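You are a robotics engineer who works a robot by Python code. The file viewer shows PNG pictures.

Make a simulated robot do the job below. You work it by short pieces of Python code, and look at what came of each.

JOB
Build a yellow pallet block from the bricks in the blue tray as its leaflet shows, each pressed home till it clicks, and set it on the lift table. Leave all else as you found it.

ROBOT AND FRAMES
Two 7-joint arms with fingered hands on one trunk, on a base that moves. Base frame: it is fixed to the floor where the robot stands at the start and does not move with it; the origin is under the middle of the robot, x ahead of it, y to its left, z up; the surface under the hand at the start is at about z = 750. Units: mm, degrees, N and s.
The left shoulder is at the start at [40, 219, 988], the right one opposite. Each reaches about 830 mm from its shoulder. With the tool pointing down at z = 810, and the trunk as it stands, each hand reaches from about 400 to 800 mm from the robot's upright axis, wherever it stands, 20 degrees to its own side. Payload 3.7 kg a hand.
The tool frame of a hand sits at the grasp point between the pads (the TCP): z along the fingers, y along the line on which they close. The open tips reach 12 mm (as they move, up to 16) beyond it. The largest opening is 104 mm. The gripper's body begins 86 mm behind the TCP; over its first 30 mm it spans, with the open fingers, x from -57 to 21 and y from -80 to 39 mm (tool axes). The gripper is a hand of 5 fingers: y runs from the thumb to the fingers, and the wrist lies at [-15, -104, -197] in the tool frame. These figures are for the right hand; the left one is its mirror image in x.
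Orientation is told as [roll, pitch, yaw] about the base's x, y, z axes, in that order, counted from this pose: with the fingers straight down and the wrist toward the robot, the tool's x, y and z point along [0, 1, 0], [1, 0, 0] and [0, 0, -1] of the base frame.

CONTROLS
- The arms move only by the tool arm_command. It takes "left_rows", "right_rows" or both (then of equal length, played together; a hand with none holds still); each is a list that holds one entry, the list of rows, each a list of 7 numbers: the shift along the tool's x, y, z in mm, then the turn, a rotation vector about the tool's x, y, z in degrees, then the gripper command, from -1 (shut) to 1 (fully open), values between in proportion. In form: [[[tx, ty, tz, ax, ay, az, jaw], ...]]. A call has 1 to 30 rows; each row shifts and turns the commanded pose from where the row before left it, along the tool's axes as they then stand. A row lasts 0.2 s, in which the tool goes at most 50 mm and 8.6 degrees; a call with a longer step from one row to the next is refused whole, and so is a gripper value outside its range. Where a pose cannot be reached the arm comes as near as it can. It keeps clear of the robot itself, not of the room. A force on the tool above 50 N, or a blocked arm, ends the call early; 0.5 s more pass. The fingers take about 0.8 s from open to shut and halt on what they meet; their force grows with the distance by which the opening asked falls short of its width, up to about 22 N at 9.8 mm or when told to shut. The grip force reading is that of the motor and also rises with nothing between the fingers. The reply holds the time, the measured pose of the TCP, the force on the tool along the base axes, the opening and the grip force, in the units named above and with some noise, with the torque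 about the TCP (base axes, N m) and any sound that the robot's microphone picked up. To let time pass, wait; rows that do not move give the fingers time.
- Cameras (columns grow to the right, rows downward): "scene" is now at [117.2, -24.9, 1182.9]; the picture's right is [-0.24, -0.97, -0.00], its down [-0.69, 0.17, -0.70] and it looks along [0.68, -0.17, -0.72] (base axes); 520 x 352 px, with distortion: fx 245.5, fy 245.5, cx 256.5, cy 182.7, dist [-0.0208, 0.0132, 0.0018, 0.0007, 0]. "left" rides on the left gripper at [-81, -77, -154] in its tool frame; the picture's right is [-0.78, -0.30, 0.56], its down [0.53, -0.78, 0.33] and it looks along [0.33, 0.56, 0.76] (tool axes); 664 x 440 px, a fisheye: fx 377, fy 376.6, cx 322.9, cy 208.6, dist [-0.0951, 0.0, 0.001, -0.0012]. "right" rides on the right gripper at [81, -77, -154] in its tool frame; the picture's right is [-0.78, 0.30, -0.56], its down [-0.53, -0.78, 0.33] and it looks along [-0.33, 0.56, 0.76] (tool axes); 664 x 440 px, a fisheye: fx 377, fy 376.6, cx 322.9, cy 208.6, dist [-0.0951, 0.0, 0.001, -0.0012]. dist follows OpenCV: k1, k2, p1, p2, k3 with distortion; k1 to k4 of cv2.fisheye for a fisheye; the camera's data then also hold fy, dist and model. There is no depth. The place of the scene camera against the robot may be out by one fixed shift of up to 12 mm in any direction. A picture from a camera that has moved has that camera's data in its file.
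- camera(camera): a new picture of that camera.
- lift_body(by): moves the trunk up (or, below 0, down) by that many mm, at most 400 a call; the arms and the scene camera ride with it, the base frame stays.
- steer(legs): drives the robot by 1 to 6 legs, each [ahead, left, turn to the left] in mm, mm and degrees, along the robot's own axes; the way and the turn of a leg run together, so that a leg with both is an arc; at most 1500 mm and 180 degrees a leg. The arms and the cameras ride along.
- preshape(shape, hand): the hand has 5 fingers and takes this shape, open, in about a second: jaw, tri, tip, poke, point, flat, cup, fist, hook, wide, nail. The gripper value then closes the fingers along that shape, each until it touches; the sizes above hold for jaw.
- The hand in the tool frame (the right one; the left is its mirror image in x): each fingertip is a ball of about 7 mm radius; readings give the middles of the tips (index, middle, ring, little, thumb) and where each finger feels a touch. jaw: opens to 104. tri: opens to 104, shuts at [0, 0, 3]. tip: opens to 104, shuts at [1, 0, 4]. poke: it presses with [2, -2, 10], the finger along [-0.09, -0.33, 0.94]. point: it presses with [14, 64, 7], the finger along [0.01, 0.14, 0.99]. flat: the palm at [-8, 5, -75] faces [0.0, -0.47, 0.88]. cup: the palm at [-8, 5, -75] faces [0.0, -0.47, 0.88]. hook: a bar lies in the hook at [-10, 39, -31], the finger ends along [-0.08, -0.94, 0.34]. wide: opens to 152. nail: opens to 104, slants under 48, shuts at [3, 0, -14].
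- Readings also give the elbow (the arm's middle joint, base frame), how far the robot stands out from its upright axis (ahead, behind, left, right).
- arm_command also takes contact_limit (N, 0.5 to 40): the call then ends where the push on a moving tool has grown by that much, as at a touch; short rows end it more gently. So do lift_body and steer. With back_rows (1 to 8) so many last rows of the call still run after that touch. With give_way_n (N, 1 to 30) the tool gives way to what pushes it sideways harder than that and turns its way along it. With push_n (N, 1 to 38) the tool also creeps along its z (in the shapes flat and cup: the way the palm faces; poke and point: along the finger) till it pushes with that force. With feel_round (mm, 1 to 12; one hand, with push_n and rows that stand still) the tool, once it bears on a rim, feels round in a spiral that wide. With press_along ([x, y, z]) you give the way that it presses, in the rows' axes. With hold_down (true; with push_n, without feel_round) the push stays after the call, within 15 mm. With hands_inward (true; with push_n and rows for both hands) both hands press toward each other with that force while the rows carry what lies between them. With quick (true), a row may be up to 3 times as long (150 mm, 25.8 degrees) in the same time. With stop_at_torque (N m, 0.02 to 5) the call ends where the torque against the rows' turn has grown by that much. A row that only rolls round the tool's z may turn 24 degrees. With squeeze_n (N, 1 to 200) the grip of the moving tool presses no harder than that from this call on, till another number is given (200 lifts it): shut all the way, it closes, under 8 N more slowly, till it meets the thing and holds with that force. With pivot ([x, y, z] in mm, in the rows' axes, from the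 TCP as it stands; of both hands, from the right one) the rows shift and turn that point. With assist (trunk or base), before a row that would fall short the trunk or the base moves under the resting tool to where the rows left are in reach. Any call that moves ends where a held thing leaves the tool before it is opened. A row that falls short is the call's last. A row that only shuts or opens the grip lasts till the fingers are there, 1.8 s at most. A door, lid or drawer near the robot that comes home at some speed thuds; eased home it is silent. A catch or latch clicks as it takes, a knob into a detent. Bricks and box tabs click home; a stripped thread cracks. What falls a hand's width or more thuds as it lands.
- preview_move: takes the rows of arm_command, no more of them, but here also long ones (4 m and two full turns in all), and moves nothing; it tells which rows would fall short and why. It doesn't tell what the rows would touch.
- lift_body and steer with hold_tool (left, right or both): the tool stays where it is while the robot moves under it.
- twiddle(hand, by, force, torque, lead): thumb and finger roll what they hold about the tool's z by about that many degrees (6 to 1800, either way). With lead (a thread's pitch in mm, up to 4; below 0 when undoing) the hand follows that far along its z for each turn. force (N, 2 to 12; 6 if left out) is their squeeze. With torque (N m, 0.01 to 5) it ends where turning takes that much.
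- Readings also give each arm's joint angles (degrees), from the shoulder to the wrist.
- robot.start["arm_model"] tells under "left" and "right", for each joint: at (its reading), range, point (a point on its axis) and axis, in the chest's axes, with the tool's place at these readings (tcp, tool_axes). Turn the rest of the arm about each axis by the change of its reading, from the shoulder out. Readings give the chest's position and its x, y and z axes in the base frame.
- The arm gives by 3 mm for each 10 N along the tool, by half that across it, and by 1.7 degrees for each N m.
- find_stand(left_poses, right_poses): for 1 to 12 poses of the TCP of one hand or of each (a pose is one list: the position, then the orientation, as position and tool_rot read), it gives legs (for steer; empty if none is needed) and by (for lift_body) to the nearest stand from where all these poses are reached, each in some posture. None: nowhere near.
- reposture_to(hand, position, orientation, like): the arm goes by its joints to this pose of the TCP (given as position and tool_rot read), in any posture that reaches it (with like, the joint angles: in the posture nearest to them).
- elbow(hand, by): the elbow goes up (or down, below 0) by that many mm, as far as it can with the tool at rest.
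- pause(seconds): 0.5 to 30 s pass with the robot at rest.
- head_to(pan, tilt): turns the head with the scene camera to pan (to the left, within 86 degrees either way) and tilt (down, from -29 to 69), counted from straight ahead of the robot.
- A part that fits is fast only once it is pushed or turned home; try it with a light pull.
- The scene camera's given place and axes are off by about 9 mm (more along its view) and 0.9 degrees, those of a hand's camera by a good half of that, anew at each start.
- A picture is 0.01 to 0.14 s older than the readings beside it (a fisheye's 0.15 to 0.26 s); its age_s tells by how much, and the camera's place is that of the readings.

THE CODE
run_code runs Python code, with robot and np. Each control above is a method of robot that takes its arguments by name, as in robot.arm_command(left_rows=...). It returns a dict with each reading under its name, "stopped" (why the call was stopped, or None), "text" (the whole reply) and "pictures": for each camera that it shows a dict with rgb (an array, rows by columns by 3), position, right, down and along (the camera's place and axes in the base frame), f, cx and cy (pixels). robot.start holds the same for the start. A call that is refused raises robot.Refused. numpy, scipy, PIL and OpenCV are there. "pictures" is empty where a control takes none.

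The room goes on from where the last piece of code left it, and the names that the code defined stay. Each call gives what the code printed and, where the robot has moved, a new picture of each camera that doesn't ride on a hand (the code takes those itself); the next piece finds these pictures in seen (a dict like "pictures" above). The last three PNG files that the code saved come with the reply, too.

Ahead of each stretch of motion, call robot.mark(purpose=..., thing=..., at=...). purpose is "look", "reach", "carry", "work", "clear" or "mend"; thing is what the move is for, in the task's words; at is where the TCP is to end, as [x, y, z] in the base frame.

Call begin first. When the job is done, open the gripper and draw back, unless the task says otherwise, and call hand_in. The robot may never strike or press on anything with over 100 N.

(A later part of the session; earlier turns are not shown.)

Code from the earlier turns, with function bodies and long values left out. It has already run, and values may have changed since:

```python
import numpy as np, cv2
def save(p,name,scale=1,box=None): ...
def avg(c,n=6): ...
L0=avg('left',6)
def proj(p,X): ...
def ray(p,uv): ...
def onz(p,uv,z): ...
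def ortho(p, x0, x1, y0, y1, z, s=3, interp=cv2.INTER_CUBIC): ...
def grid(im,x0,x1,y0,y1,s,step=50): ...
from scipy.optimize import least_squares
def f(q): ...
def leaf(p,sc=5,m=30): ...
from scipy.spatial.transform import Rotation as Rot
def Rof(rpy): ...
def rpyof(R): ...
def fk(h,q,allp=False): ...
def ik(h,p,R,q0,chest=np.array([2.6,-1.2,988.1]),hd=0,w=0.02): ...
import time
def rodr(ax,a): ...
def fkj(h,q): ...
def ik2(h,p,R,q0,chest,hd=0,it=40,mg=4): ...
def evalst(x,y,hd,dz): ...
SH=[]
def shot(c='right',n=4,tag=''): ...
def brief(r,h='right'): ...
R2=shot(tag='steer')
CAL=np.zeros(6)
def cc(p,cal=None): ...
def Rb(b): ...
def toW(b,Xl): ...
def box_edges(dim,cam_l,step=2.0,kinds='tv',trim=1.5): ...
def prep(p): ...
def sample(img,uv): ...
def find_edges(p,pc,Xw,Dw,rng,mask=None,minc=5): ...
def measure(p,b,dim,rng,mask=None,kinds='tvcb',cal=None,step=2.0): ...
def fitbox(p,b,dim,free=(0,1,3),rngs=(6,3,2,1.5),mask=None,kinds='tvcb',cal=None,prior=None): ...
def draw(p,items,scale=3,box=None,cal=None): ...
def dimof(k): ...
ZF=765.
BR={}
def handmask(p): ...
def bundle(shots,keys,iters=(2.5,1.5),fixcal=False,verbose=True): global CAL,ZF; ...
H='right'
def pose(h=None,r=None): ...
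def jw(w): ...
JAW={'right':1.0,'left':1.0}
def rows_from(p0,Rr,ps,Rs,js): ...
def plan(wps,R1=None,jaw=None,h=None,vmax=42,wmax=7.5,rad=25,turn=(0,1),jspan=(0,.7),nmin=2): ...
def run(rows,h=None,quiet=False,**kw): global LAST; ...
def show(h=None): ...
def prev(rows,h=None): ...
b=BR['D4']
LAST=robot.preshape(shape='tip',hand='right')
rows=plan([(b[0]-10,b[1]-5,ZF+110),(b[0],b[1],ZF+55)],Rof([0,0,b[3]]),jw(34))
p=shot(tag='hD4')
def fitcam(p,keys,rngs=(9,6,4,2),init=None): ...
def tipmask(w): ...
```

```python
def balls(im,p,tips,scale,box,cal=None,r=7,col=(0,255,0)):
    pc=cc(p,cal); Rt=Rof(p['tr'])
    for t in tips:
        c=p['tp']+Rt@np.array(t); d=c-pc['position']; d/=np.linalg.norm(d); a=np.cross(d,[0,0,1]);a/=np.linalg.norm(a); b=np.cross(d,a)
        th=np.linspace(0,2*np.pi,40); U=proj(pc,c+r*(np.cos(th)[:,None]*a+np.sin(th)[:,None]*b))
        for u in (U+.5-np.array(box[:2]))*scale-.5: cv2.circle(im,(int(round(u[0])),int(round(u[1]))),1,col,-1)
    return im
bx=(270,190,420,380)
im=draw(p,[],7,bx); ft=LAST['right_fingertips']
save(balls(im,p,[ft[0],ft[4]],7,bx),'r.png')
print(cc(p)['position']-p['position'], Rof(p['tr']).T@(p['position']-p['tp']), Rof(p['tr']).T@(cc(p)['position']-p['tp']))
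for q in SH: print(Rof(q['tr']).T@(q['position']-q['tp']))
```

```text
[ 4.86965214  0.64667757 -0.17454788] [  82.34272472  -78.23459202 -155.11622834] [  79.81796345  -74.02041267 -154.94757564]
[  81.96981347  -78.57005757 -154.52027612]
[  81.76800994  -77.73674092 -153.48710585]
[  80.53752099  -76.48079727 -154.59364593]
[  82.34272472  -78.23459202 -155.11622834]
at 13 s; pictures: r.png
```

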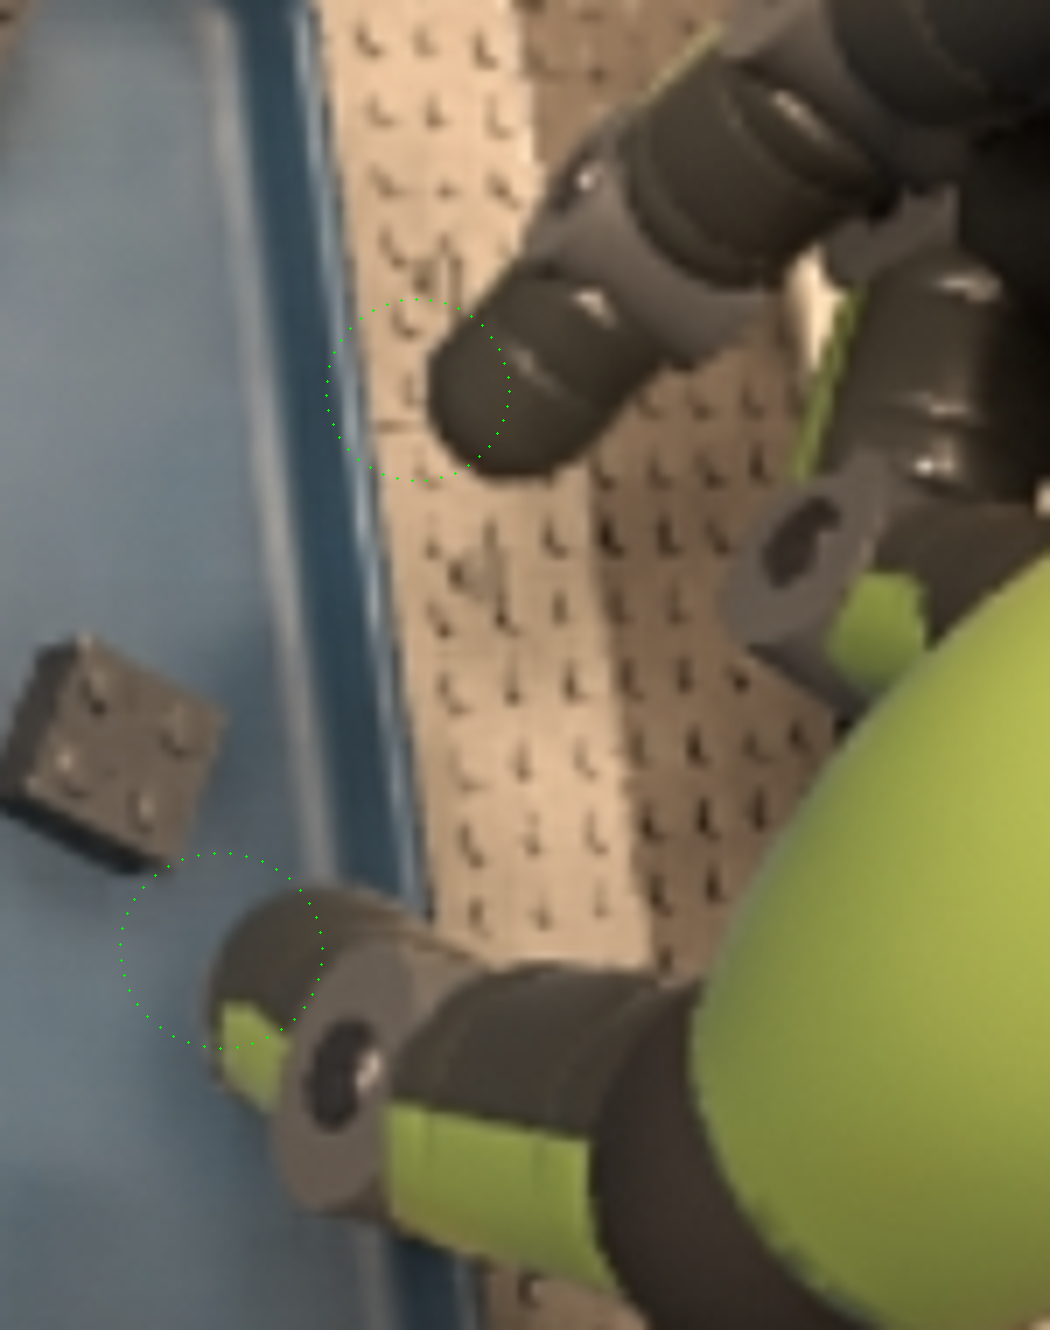

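```python
obs=np.array([[270+514/7-.5,190+392/7-.5],[270+308/7-.5,190+985/7-.5]])
Rt=Rof(p['tr']); T=np.array([p['tp']+Rt@np.array(ft[i]) for i in (0,4)])
def f(v):
    pc=cc(p); pc['position']=pc['position']+Rt@v
    return np.r_[(proj(pc,T)-obs).ravel(),v[:2]/1.0]
s=least_squares(f,np.zeros(3)); print(s.x,s.fun)
print('left cam plate', fitbox(L0,(527,-128,755,-6.3),dimof('P'),free=(0,1,2,3),rngs=(8,5,3,2,1.5),kinds='tc',cal=np.zeros(6)))
```

```text
[ 1.54188369  2.32356576 10.73687939] [-0.88356327 -0.4680733   0.5588977  -0.87556565  1.54188369  2.32356576]
left cam plate (array([ 533.20565133, -127.26252239,  756.03220281,   -6.22793437]), np.float64(0.10083559855553023), 172)
at 13 s; pictures: none, as the robot has not moved
```

```python
A=np.array([p['right'],p['down'],p['along']]).T
dz=755.6-ZF
CAL[3:]+=A.T@np.array([0,0,dz]); ZF+=dz
for k in BR: BR[k][2]=ZF
print(CAL)
def orthoc(p,Bx,z,s,step=20):
    return grid(ortho(cc(p,CAL+p.get('dc',0)),*Bx,z,s),*Bx,s,step)
save(orthoc(p,(660,790,-200,-10),ZF,7),'r.png')
save(orthoc(R2,(290,790,-460,70),ZF,2.8,50),'l.png')
```

```text
[ 0.13416443 -0.10604552  0.11462348 -2.63646597  1.5219827  11.18875954]
at 13 s; pictures: r.png, l.png
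```

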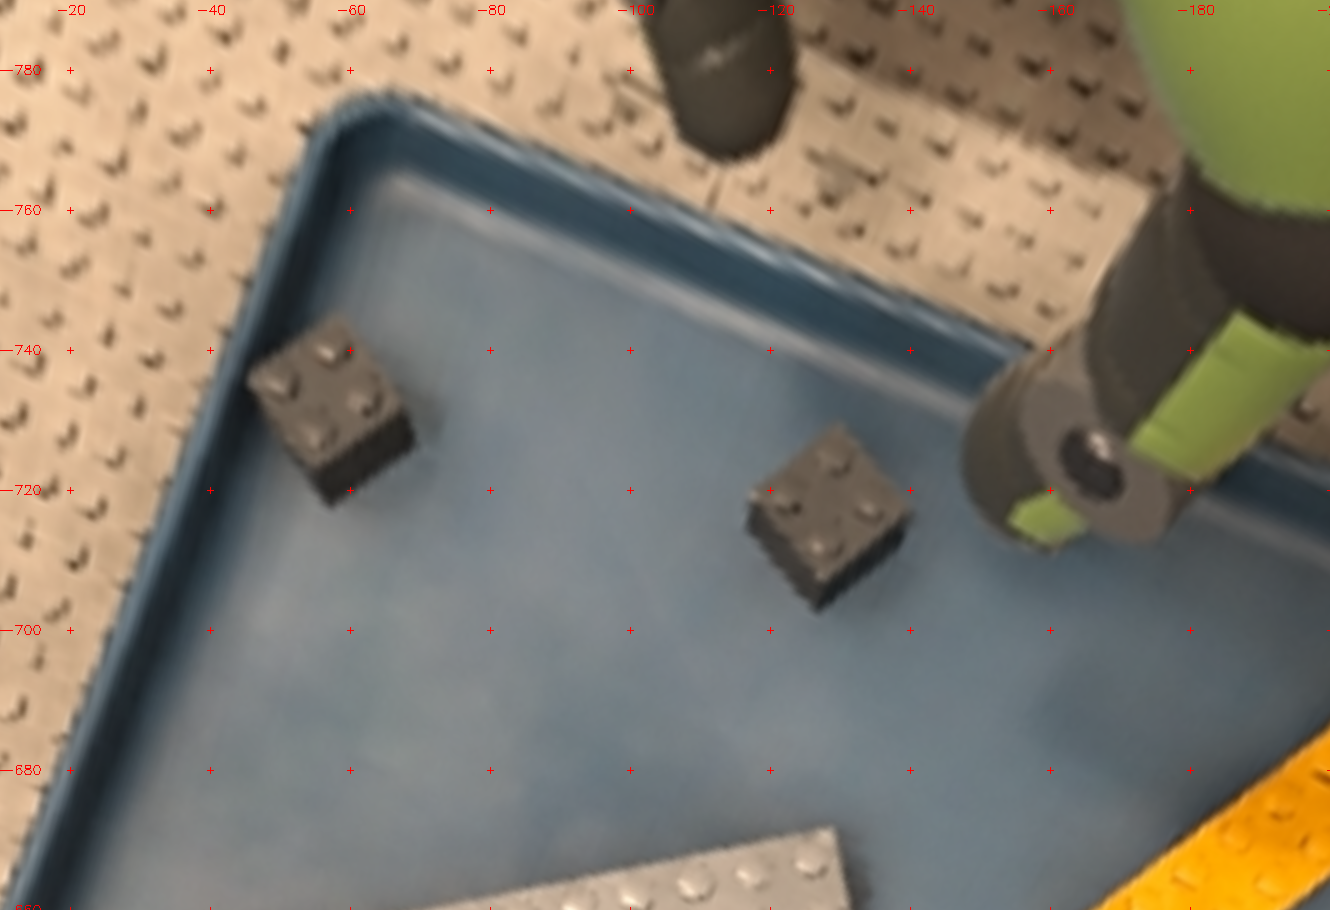

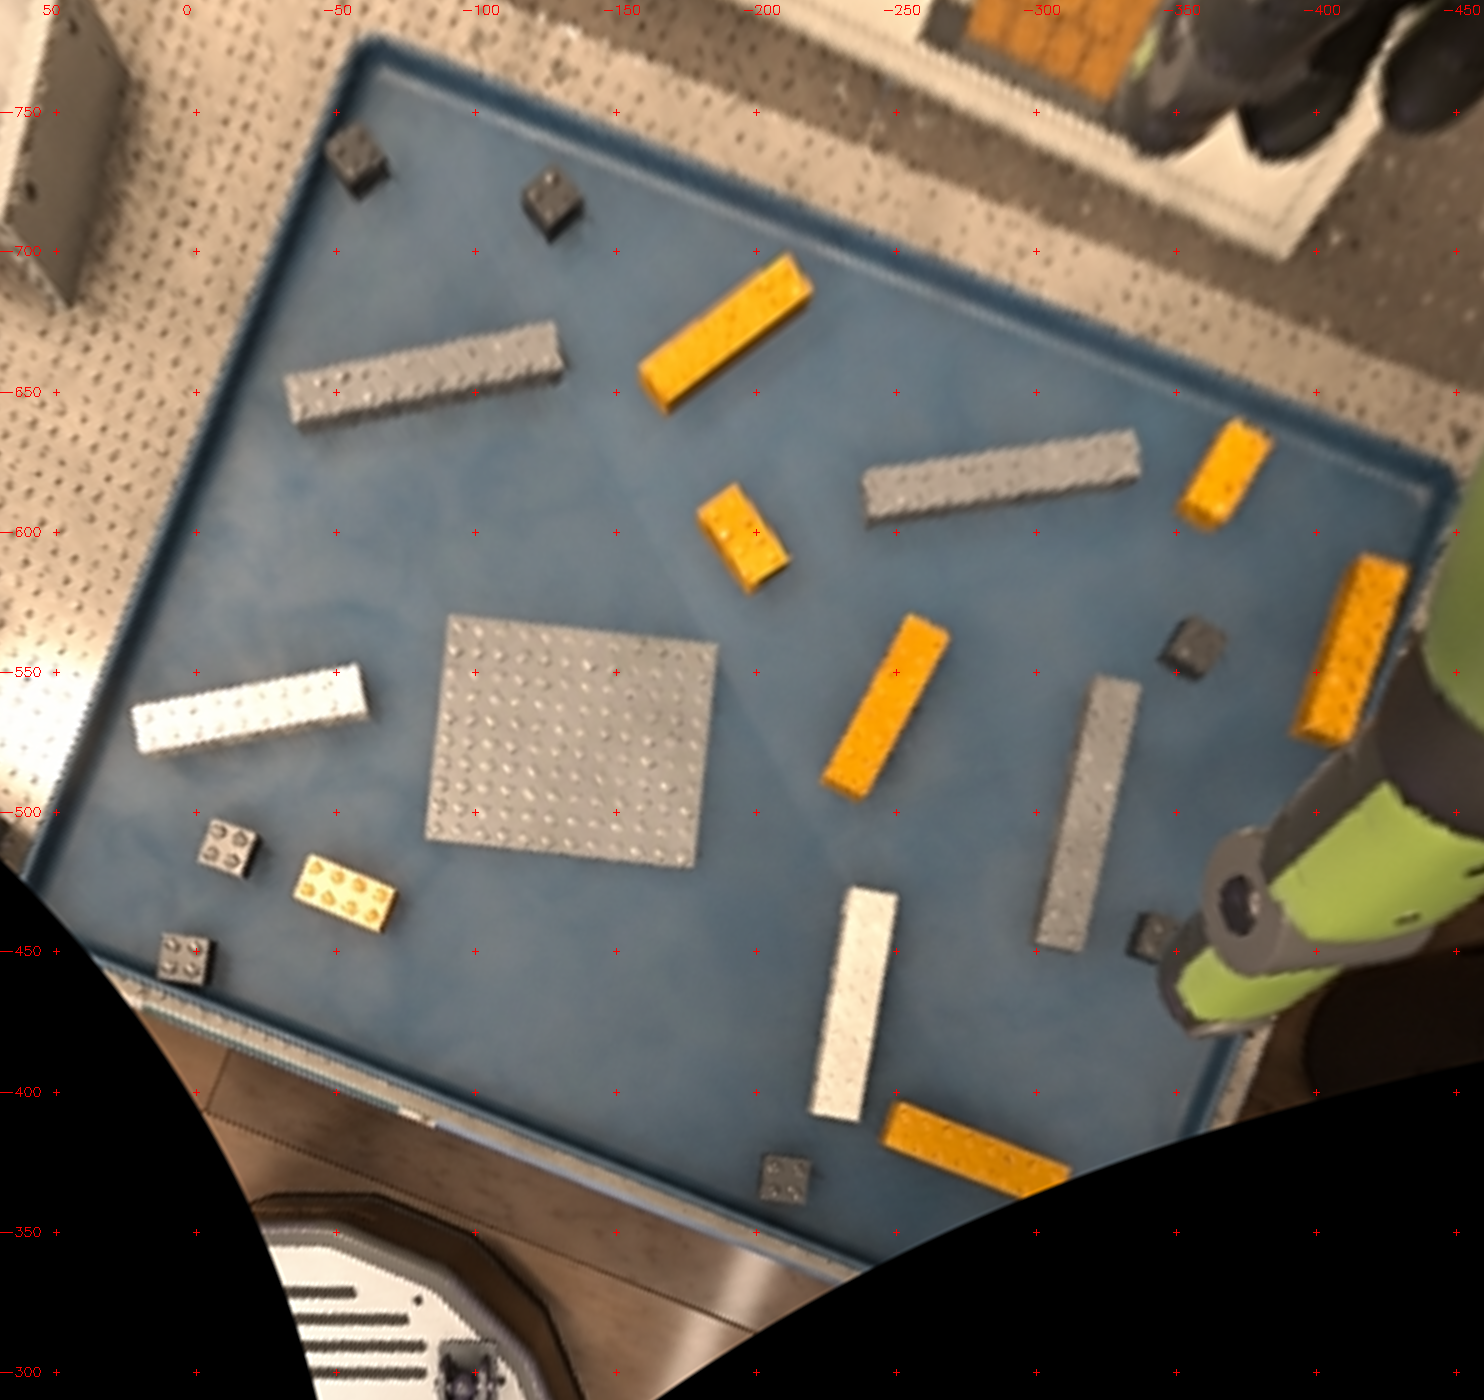

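```python
def axes(p):
    A=np.array([p['right'],p['down'],p['along']]).T; u,_,vt=np.linalg.svd(A); return u@vt
ANOM=Rot.from_matrix(np.array([Rof(q['tr']).T@axes(q) for q in SH])).mean().as_matrix()
MNT=np.array([81.2,-77.2,-154.2])
def tool_of(p):
    Rt=axes(p)@ANOM.T; return p['position']-Rt@MNT,Rt
LOG=[]
def pose(h=None,r=None):
    h=h or H
    if h!='right': return np.array(LAST[h+'_position'],float),Rof(LAST[h+'_tool_rot'])
    q=robot.camera(camera='right')['pictures']['right']; t=tool_of(q)
    LOG.append((t[0],np.array(LAST['right_position']),rpyof(t[1]),np.array(LAST['right_tool_rot']),t[1]))
    return t
def show(h=None):
    h=h or H; r=LAST
    known=('time_s','left_','right_','trunk travel','stands','chest','head pan','robot x','right joints allow','left joints allow')
    extra=[l for l in r['text'].split('\n') if not l.startswith(known)]
    ex2={k:v for k,v in r.items() if k.startswith(h+'_') and k[len(h)+1:] not in ('position','tool_rot','contact_force','ft_torque','gripper_width','gripper_force','shape','fingertips','joint angles','elbow')}
    c=pose(h)
    print('t',r['time_s'],'pc',c[0].round(1),rpyof(c[1]).round(1),'p',r[h+'_position'],'F',r[h+'_contact_force'],'T',r[h+'_ft_torque'],'w',r[h+'_gripper_width'],'g',r[h+'_gripper_force'],'idx',r[h+'_fingertips'][0],'th',r[h+'_fingertips'][4],'STOP:%s'%r['stopped'] if r['stopped'] else '',extra or '',ex2 or '')
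show()
b=BR['D4']
run(plan([(b[0],b[1],ZF+35),(b[0],b[1],ZF+10.4+5)],Rof([0,0,b[3]]),jw(28),vmax=22,rad=8))
p=shot(tag='nD4'); p['mask']=tipmask(28); p['keys']=['D3','G1','Ya']
p['tp'],Rt=tool_of(p); p['tr']=rpyof(Rt)
bx=(250,170,450,390); ft=LAST['right_fingertips']
save(balls(draw(p,[(BR[k],dimof(k)) for k in BR],6,bx),p,[ft[0],ft[4]],6,bx),'r.png')
```

```text
t 12.6 pc [ 705.1 -123.6  822.8] [-0.2  0.3 38.6] p [706.8, -124.0, 822.0] F [0.2, 0.4, -1.3] T [-0.02, 0.0, 0.01] w 34.4 g 0.0 idx [0.2, 23.9, 3.4] th [0.3, -23.9, 2.7]   
t 13.9 pc [ 714.1 -126.5  770.1] [-0.1 -0.2 39.4] p [714.4, -127.3, 770.3] F [0.6, 0.2, -0.1] T [0.0, 0.02, 0.0] w 26.3 g 0.1 idx [0.4, 21.3, 3.5] th [-0.1, -21.9, 2.2]
at 14 s; pictures: scene, r.png
```

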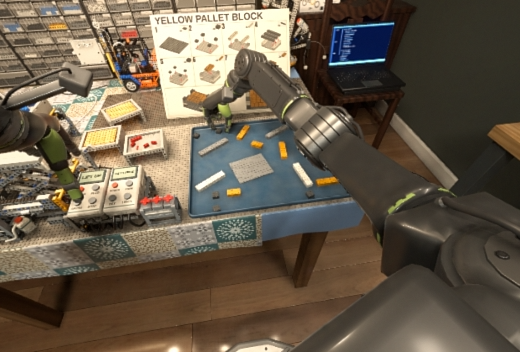

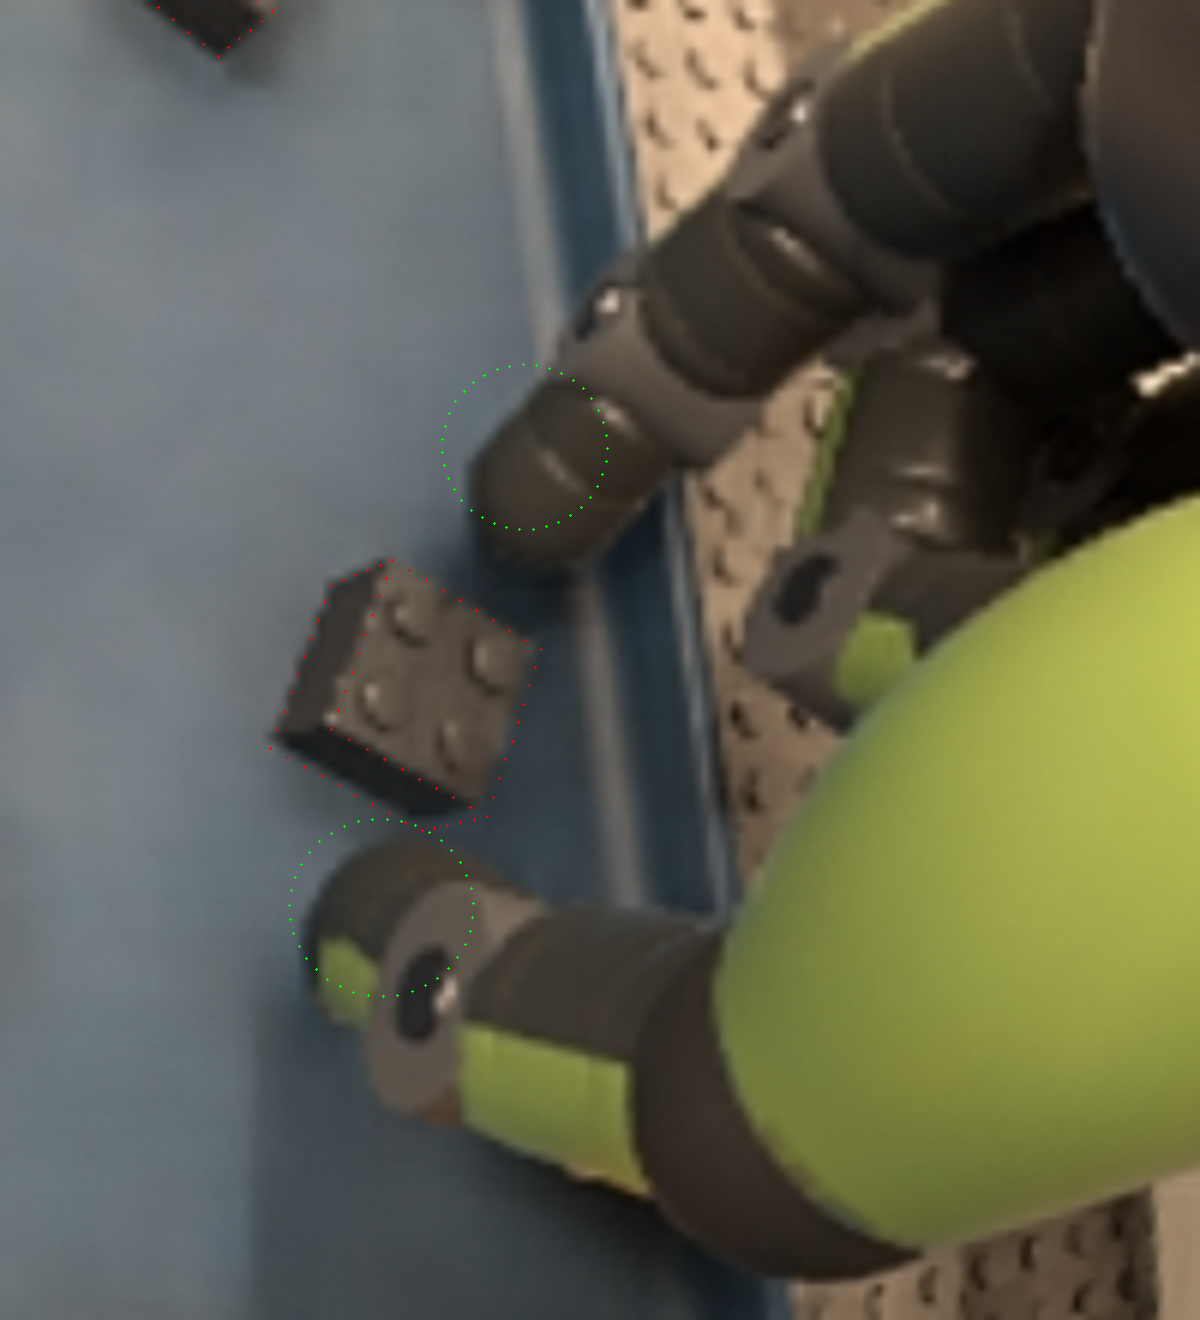

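```python
j=JAW['right']
run([[1.7,.5,1,0,0,0,j],[1.6,.4,1,0,0,0,j]]+[[0,0,1,0,0,0,j]]*7,contact_limit=2.5)
print(LAST['text'])
p=shot(tag='tD4'); p['mask']=tipmask(28); p['keys']=['D3','G1','Ya','D4']
p['tp'],Rt=tool_of(p); p['tr']=rpyof(Rt); ft=LAST['right_fingertips']
save(balls(draw(p,[(BR[k],dimof(k)) for k in BR],6,bx),p,[ft[0],ft[4]],6,bx),'r.png')
```

```text
t 15.9 pc [ 714.3 -125.9  767.2] [-0.3 -0.4 39.1] p [714.6, -124.5, 767.2] F [1.5, -2.1, 5.5] T [-0.01, 0.12, 0.01] w 27.2 g 0.1 idx [0.4, 21.3, 3.5] th [-0.1, -21.9, 2.2]   
time_s: 15.9
left_position: [514.7, 208.5, 932.3]
left_tool_rot: [0.1, 0.2, -0.1]
left_contact_force: [-0.1, -0.1, -0.5]
left_ft_torque: [-0.01, 0.02, 0.04]
left_gripper_width: 103.6
left_gripper_force: 0.0
left_shape: jaw
left_fingertips: [[-6.3, 58.4, 2.7], [11.0, 58.3, 3.4], [28.0, 59.5, 0.6], [43.1, 56.8, -19.5], [-0.2, -59.4, 1.5]]
left_joint angles: [70.4, 19.9, -46.6, 110.2, 41.3, -115.7, 57.2]
left_elbow: [353.7, 442.4, 948.1]
right_position: [714.6, -124.5, 767.2]
right_tool_rot: [-0.1, -0.4, 39.2]
right_contact_force: [1.5, -2.1, 5.5]
right_ft_torque: [-0.01, 0.12, 0.01]
right_gripper_width: 27.2
right_gripper_force: 0.1
right_shape: tip
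right_fingertips: [[0.4, 21.3, 3.5], [-7.8, -4.3, -47.7], [-24.8, -7.4, -55.2], [-37.1, -8.2, -62.2], [-0.1, -21.9, 2.2]]
right_joint angles: [69.5, 20.3, -33.4, 33.4, 62.9, -68.0, -43.1]
right_elbow: [347.0, -187.6, 946.7]
right joints allow a turn about the tool's z of: [110.0, 0.0]
trunk travel left (down, up): [-275.0, 197.0]
robot x, y, heading: [19.6, 133.7, -0.1]
stands out: [752.0, 410.0, 385.0, 392.0]
chest position: [22.8, 131.5, 1035.3]
chest axes: [[1.0, -0.002, -0.0016], [0.002, 1.0, 0.0006], [0.0016, -0.0006, 1.0]]
head pan, tilt: [-30.0, 48.1]
at 16 s; pictures: scene, r.png
```

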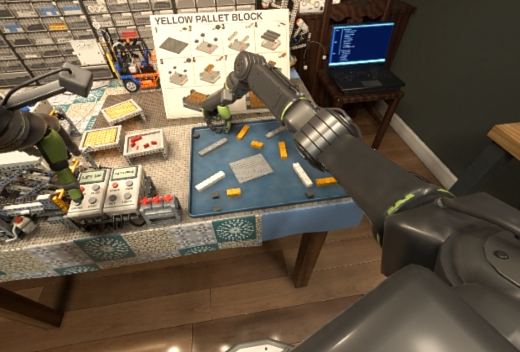

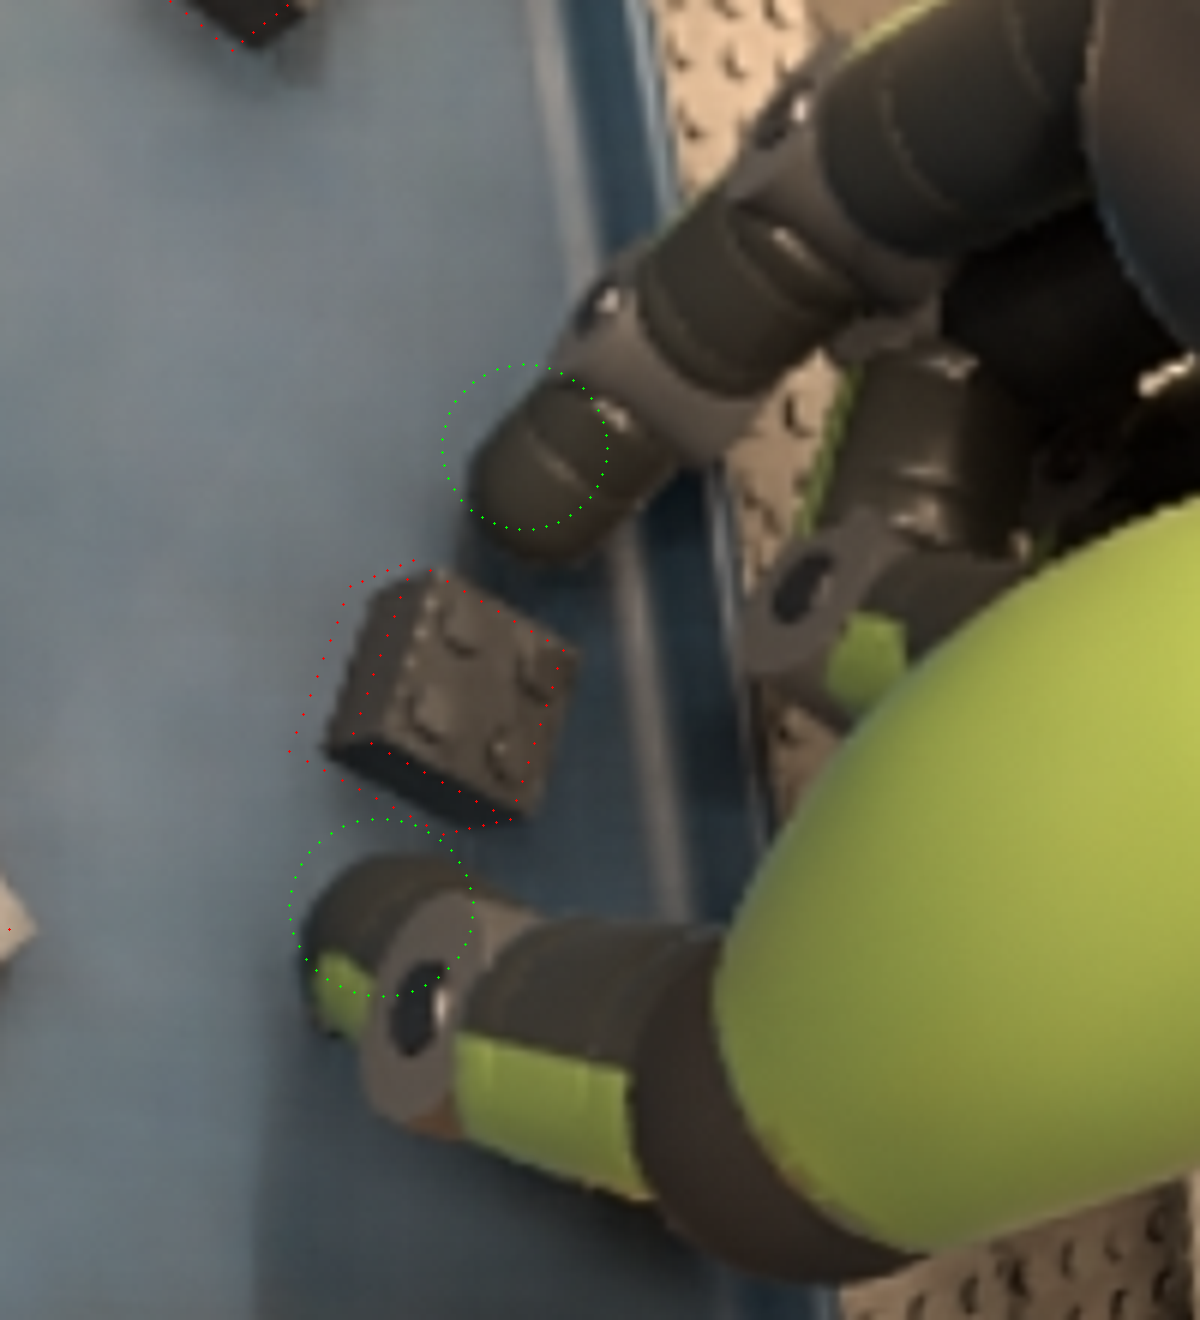

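```python
for q in SH[-3:]:
    q['keys']=['D3','G1','Ya','D4','P']
    dc=fitcam(q,q['keys'],rngs=(6,4,2,1.5))
    pc=cc(q,CAL+dc); 
    # tool from fitted camera
    Ac=axes(cc(q)); Rt0=tool_of(q)[1]; M_R=Rt0.T@Ac; M_p=Rt0.T@(cc(q)['position']-tool_of(q)[0])
    Rt=axes(pc)@M_R.T; print(q['tag'],dc.round(2),'vis',(pc['position']-Rt@M_p).round(1),rpyof(Rt).round(2),'cam',tool_of(q)[0].round(1),rpyof(Rt0).round(2))
print(LAST['stopped'])
save(draw(p,[(BR[k],dimof(k)) for k in BR],2.4,None,CAL+p['dc']),'r.png')
```

```text
hD4 [-0.01  0.01  0.05 -0.21  0.09  0.21] vis [ 705.1 -123.6  822.5] [-0.15  0.23 38.55] cam [ 705.1 -123.6  822.8] [-0.16  0.25 38.6 ]
nD4 [ 0.14 -0.27  0.05  1.47  0.32 -3.22] vis [ 712.5 -127.   772.9] [ 0.2  -0.14 39.54] cam [ 714.1 -126.5  770.1] [-0.09 -0.16 39.41]
tD4 [ 0.03 -0.04 -0.06 -1.74 -0.44 -1.8 ] vis [ 712.  -124.8  767.7] [-0.25 -0.35 39.21] cam [ 714.3 -125.9  767.2] [-0.26 -0.36 39.14]
None
at 16 s; pictures: r.png
```

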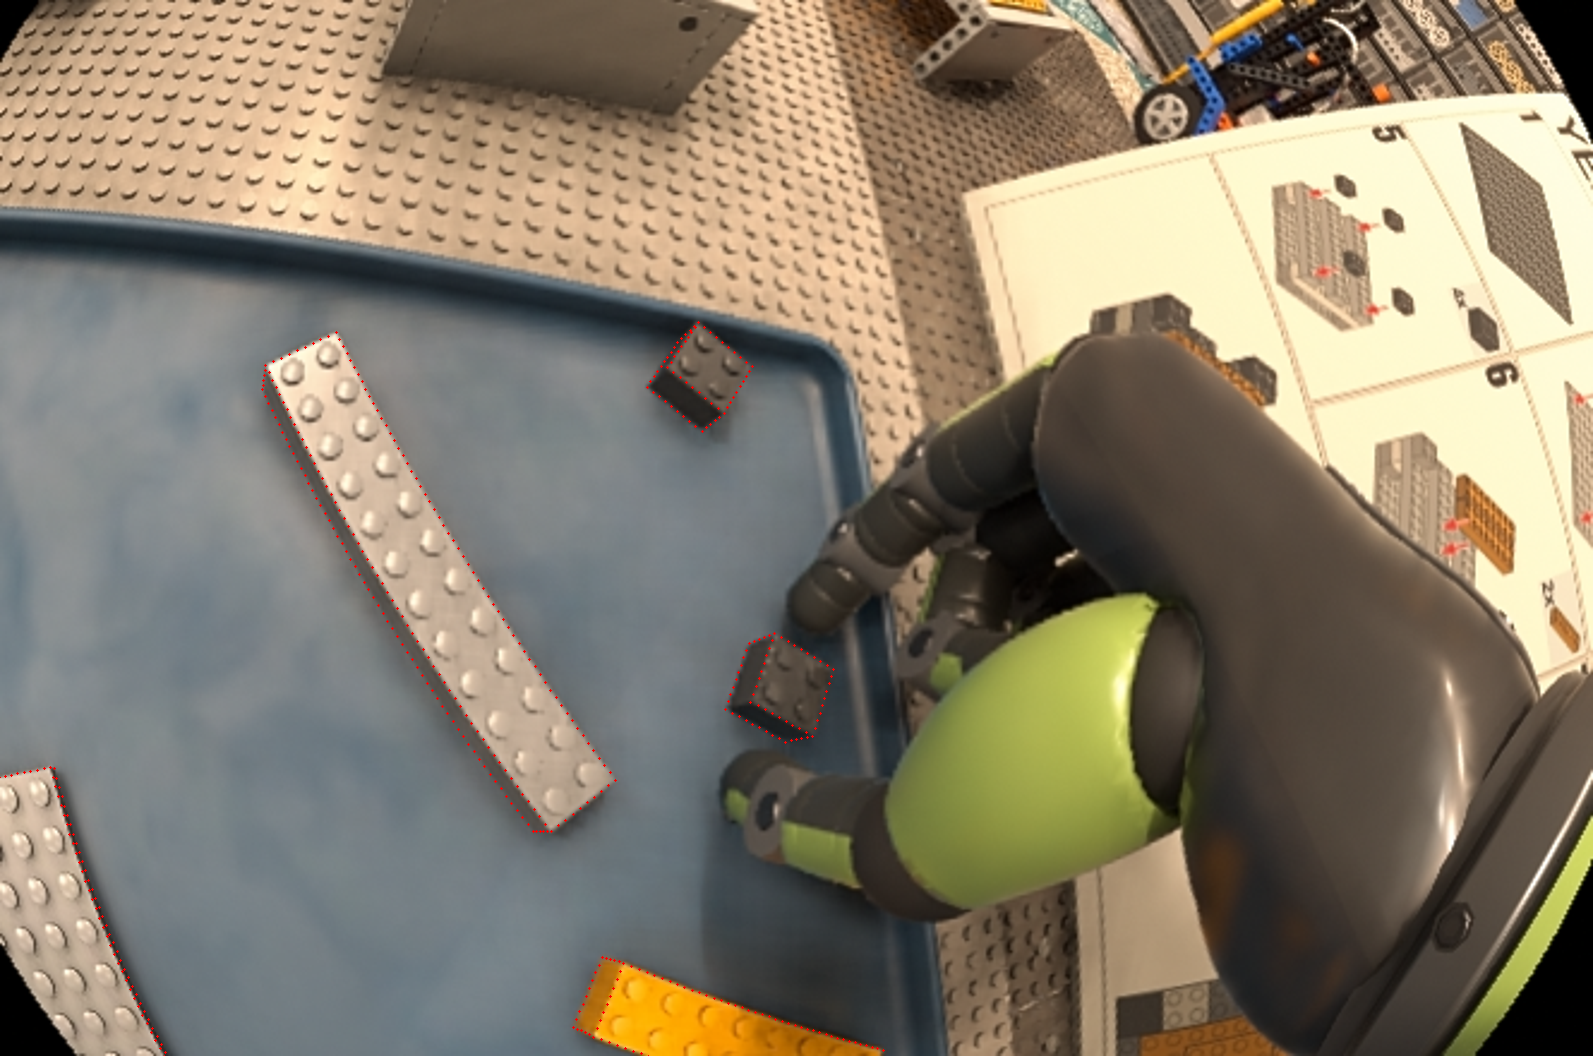

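```python
def vis_tool(q):
    pc=cc(q,CAL+q.get('dc',0)); Ac=axes(cc(q)); t0,Rt0=tool_of(q); M_R=Rt0.T@Ac; M_p=Rt0.T@(cc(q)['position']-t0)
    Rt=axes(pc)@M_R.T; return pc['position']-Rt@M_p,Rt
for i in range(3):
    q=shot(n=1,tag='t2'); SH.pop(); q['mask']=tipmask(28)
    dc=fitcam(q,['D3','G1','Ya','D4','P'],rngs=(6,4,2,1.5)); t,Rt=vis_tool(q)
    print(q['age_s'],dc.round(2),t.round(1),rpyof(Rt).round(2),tool_of(q)[0].round(1))
    time.sleep(.4)
```

```text
0.182 [ 0.03 -0.03 -0.06 -1.74 -0.45 -1.8 ] [ 712.  -124.8  767.7] [-0.26 -0.34 39.21] [ 714.3 -125.9  767.2]
0.182 [ 0.04 -0.04 -0.06 -1.72 -0.43 -1.8 ] [ 712.  -124.8  767.7] [-0.25 -0.35 39.22] [ 714.3 -125.9  767.2]
0.182 [ 0.03 -0.03 -0.06 -1.75 -0.44 -1.81] [ 712.  -124.8  767.7] [-0.26 -0.35 39.21] [ 714.3 -125.9  767.2]
at 16 s; pictures: none, as the robot has not moved
```

```python
VL=[]
def vshot(keys,tag='',n=2,w=28,rngs=(7,4,2,1.5)):
    q=shot(n=n,tag=tag); q['mask']=tipmask(w); q['keys']=keys; q['ft']=np.array(LAST['right_fingertips']); q['w']=LAST['right_gripper_width']
    fitcam(q,keys,rngs=rngs); t,Rt=vis_tool(q); q['vt']=t; q['vR']=Rt
    print(tag,'vis',t.round(2),rpyof(Rt).round(2),'dc',q['dc'].round(1)); return q
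run([[.6,0,-3,0,0,0,j],[0,0,0,0,0,0,j],[0,0,0,0,0,0,j]])
p=vshot(['D3','G1','Ya','D4','P'],'uD4')
save(draw(p,[(BR[k],dimof(k)) for k in BR],6,bx,CAL+p['dc']),'r.png')
```

```text
t 16.5 pc [ 713.7 -124.9  766.6] [-0.2 -0.2 39.3] p [714.3, -125.6, 766.2] F [2.2, -2.9, 6.5] T [-0.02, -0.13, -0.14] w 27.2 g 0.1 idx [0.4, 21.3, 3.5] th [-0.1, -21.9, 2.2]   {'right_mean force': [1.53, -2.69, 5.13]}
uD4 vis [ 711.75 -124.4   767.69] [-0.22 -0.23 39.22] dc [ 0.   0.   0.1 -1.1 -0.2 -2.1]
at 17 s; pictures: scene, r.png
```

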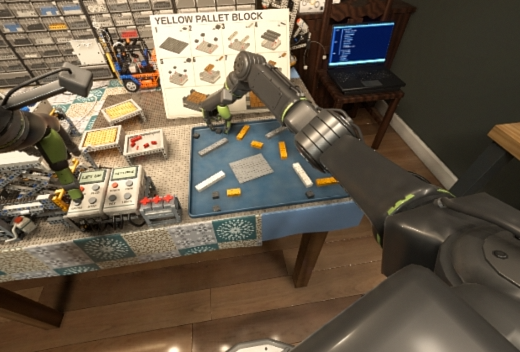

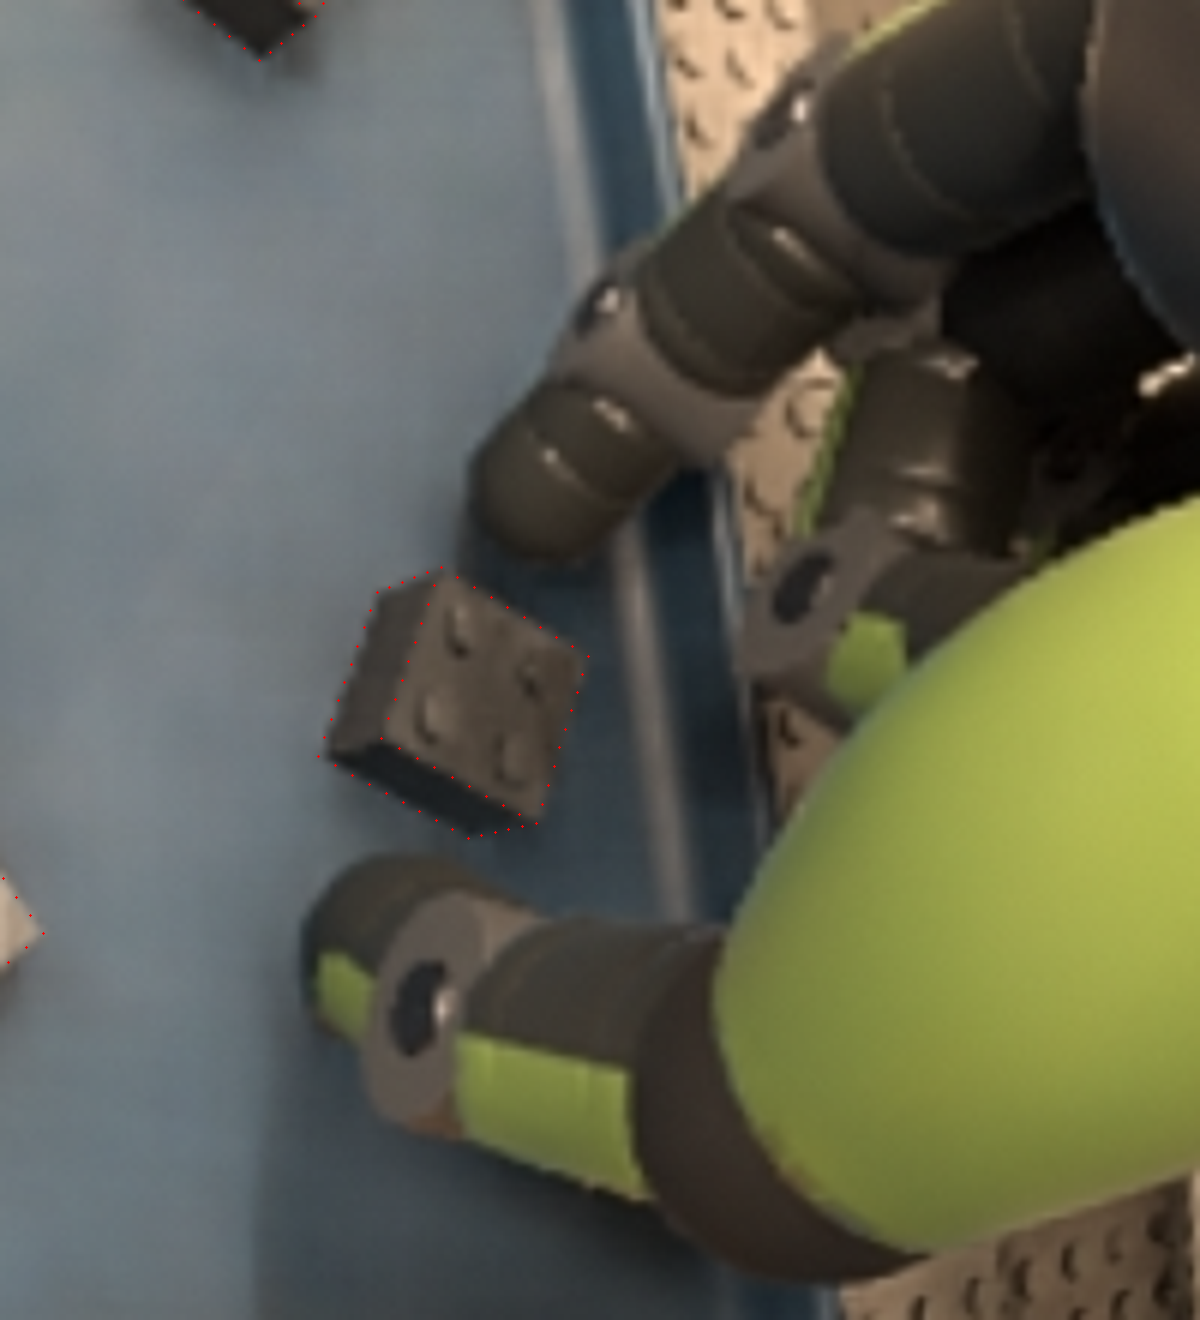

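```python
run([[0,0,-3.3,0,0,0,j],[0,0,0,0,0,0,j],[0,0,0,0,0,0,j]])
p=vshot(['D3','G1','Ya','D4','P'],'uD4b')
save(draw(p,[(BR[k],dimof(k)) for k in BR],6,bx,CAL+p['dc']),'r.png')
```

```text
t 17.4 pc [ 712.2 -123.2  767.9] [-0.1 -0.1 39.4] p [712.6, -123.4, 765.6] F [-0.2, -0.8, 0.3] T [0.03, 0.01, 0.02] w 26.4 g 0.1 idx [0.4, 21.3, 3.5] th [-0.1, -21.9, 2.2]   {'right_mean force': [0.29, -0.38, 0.91]}
uD4b vis [ 710.32 -122.88  767.88] [-0.07 -0.12 39.44] dc [ 0.  -0.  -0.  -1.4  0.3 -1.2]
at 17 s; pictures: scene, r.png
```

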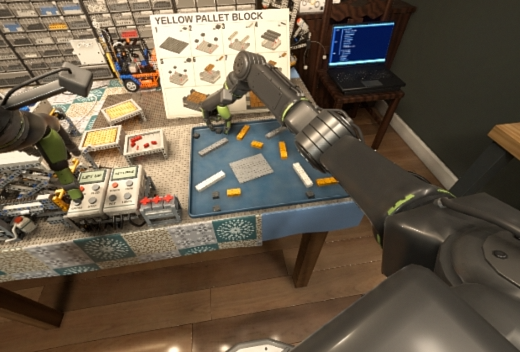

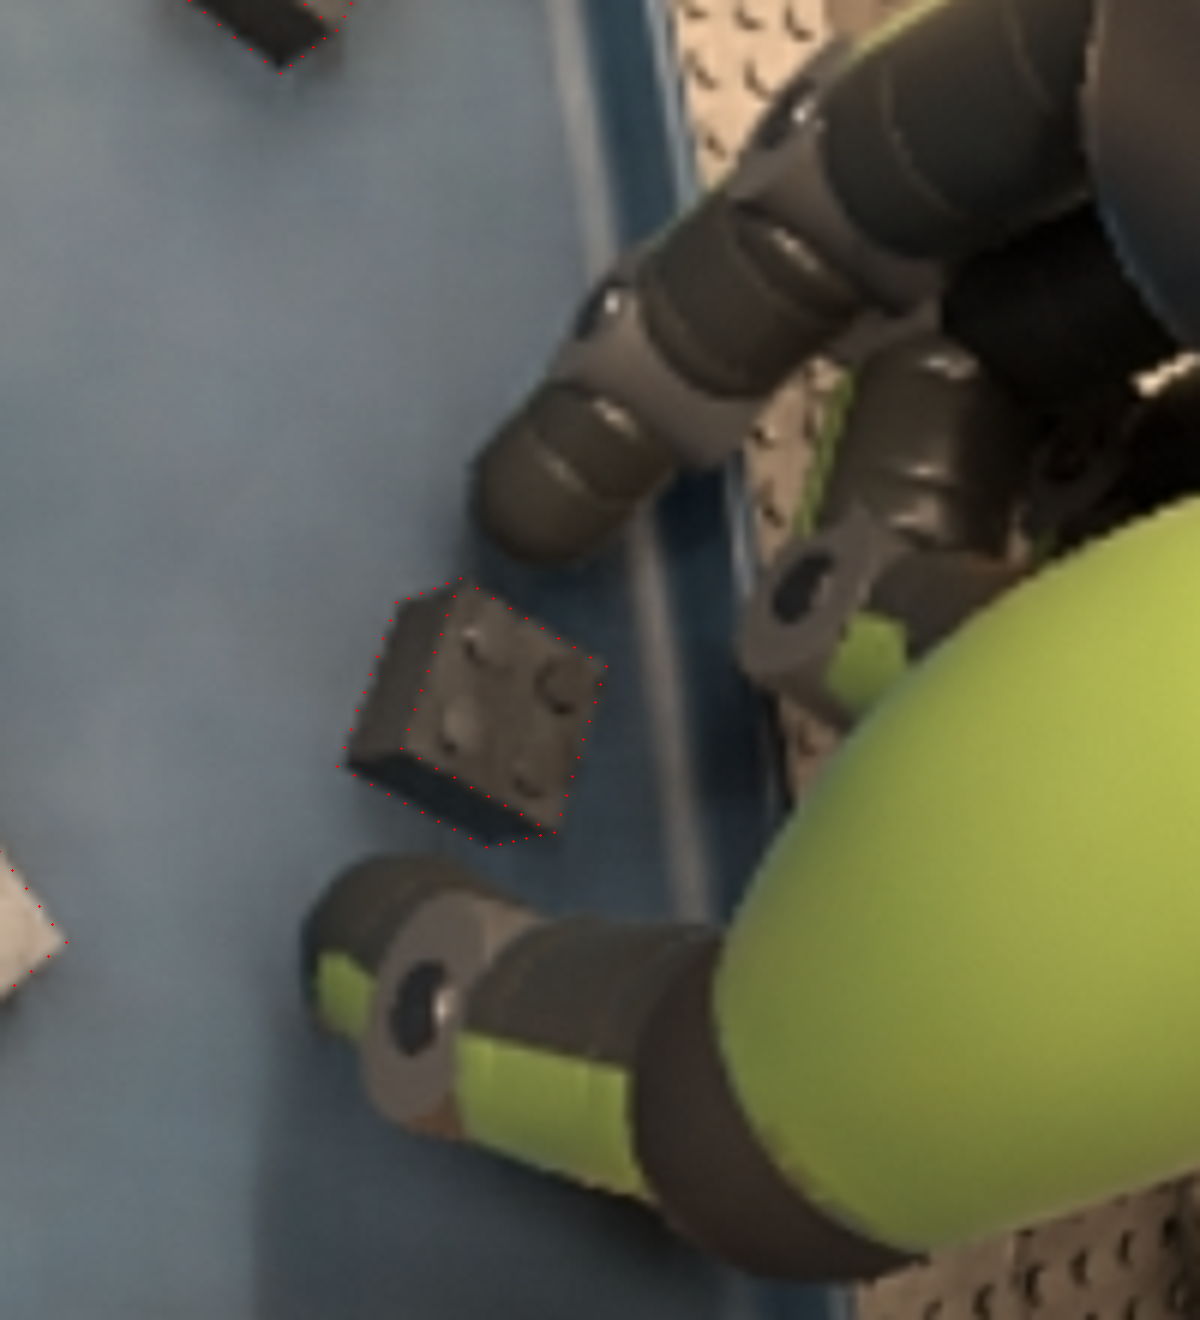

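```python
run([[-1.1,.6,-1.1,0,0,0,j],[0,0,0,0,0,0,-1],[0,0,0,0,0,0,-1],[0,0,0,0,0,0,-1]])
print(LAST['text'])
p=vshot(['D3','G1','Ya','P'],'gD4')
save(draw(p,[(BR[k],dimof(k)) for k in BR],6,bx,CAL+p['dc']),'r.png')
```

```text
t 19.3 pc [ 712.8 -122.6  774.4] [-0.2 -0.2 39.5] p [713.7, -123.4, 772.6] F [-1.8, 0.0, 3.3] T [-0.09, 0.03, 0.05] w 0.0 g 9.6 idx [3.2, 0.9, 2.4] th [-3.5, -4.8, 2.4]   {'right_mean force': [-0.73, 0.21, 5.29]}
time_s: 19.3
left_position: [514.5, 209.3, 933.3]
left_tool_rot: [0.1, 0.2, -0.1]
left_contact_force: [-0.4, 0.3, 1.0]
left_mean force: [0.02, -0.2, 0.11]
left_ft_torque: [-0.02, 0.03, 0.0]
left_gripper_width: 103.6
left_gripper_force: 0.0
left_shape: jaw
left_fingertips: [[-6.3, 58.4, 2.7], [11.0, 58.3, 3.4], [28.0, 59.5, 0.6], [43.1, 56.8, -19.5], [-0.2, -59.4, 1.5]]
left_joint angles: [70.4, 19.9, -46.6, 110.1, 41.3, -115.6, 57.1]
left_elbow: [351.7, 442.8, 945.7]
right_position: [713.7, -123.4, 772.6]
right_tool_rot: [-0.1, -0.3, 39.3]
right_contact_force: [-1.8, 0.0, 3.3]
right_mean force: [-0.73, 0.21, 5.29]
right_ft_torque: [-0.09, 0.03, 0.05]
right_gripper_width: 0.0
right_gripper_force: 9.6
right_shape: tip
right_fingertips: [[3.2, 0.9, 2.4], [-8.8, -2.5, -50.4], [-25.4, -6.5, -59.5], [-36.7, -7.1, -64.5], [-3.5, -4.8, 2.4]]
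right_joint angles: [69.8, 20.4, -33.4, 34.0, 62.8, -69.0, -42.5]
right_elbow: [346.1, -188.0, 945.3]
right joints allow a turn about the tool's z of: [110.0, 0.0]
trunk travel left (down, up): [-275.0, 197.0]
robot x, y, heading: [19.5, 133.8, -0.1]
stands out: [751.0, 410.0, 385.0, 392.0]
chest position: [20.6, 130.8, 1034.9]
chest axes: [[1.0, -0.002, -0.0011], [0.002, 1.0, 0.0001], [0.0011, -0.0001, 1.0]]
head pan, tilt: [-30.0, 48.1]
gD4 vis [ 711.74 -122.33  773.95] [-0.16 -0.28 39.45] dc [ 0.   0.   0.  -1.2  0.2 -0.3]
at 19 s; pictures: scene, r.png
```

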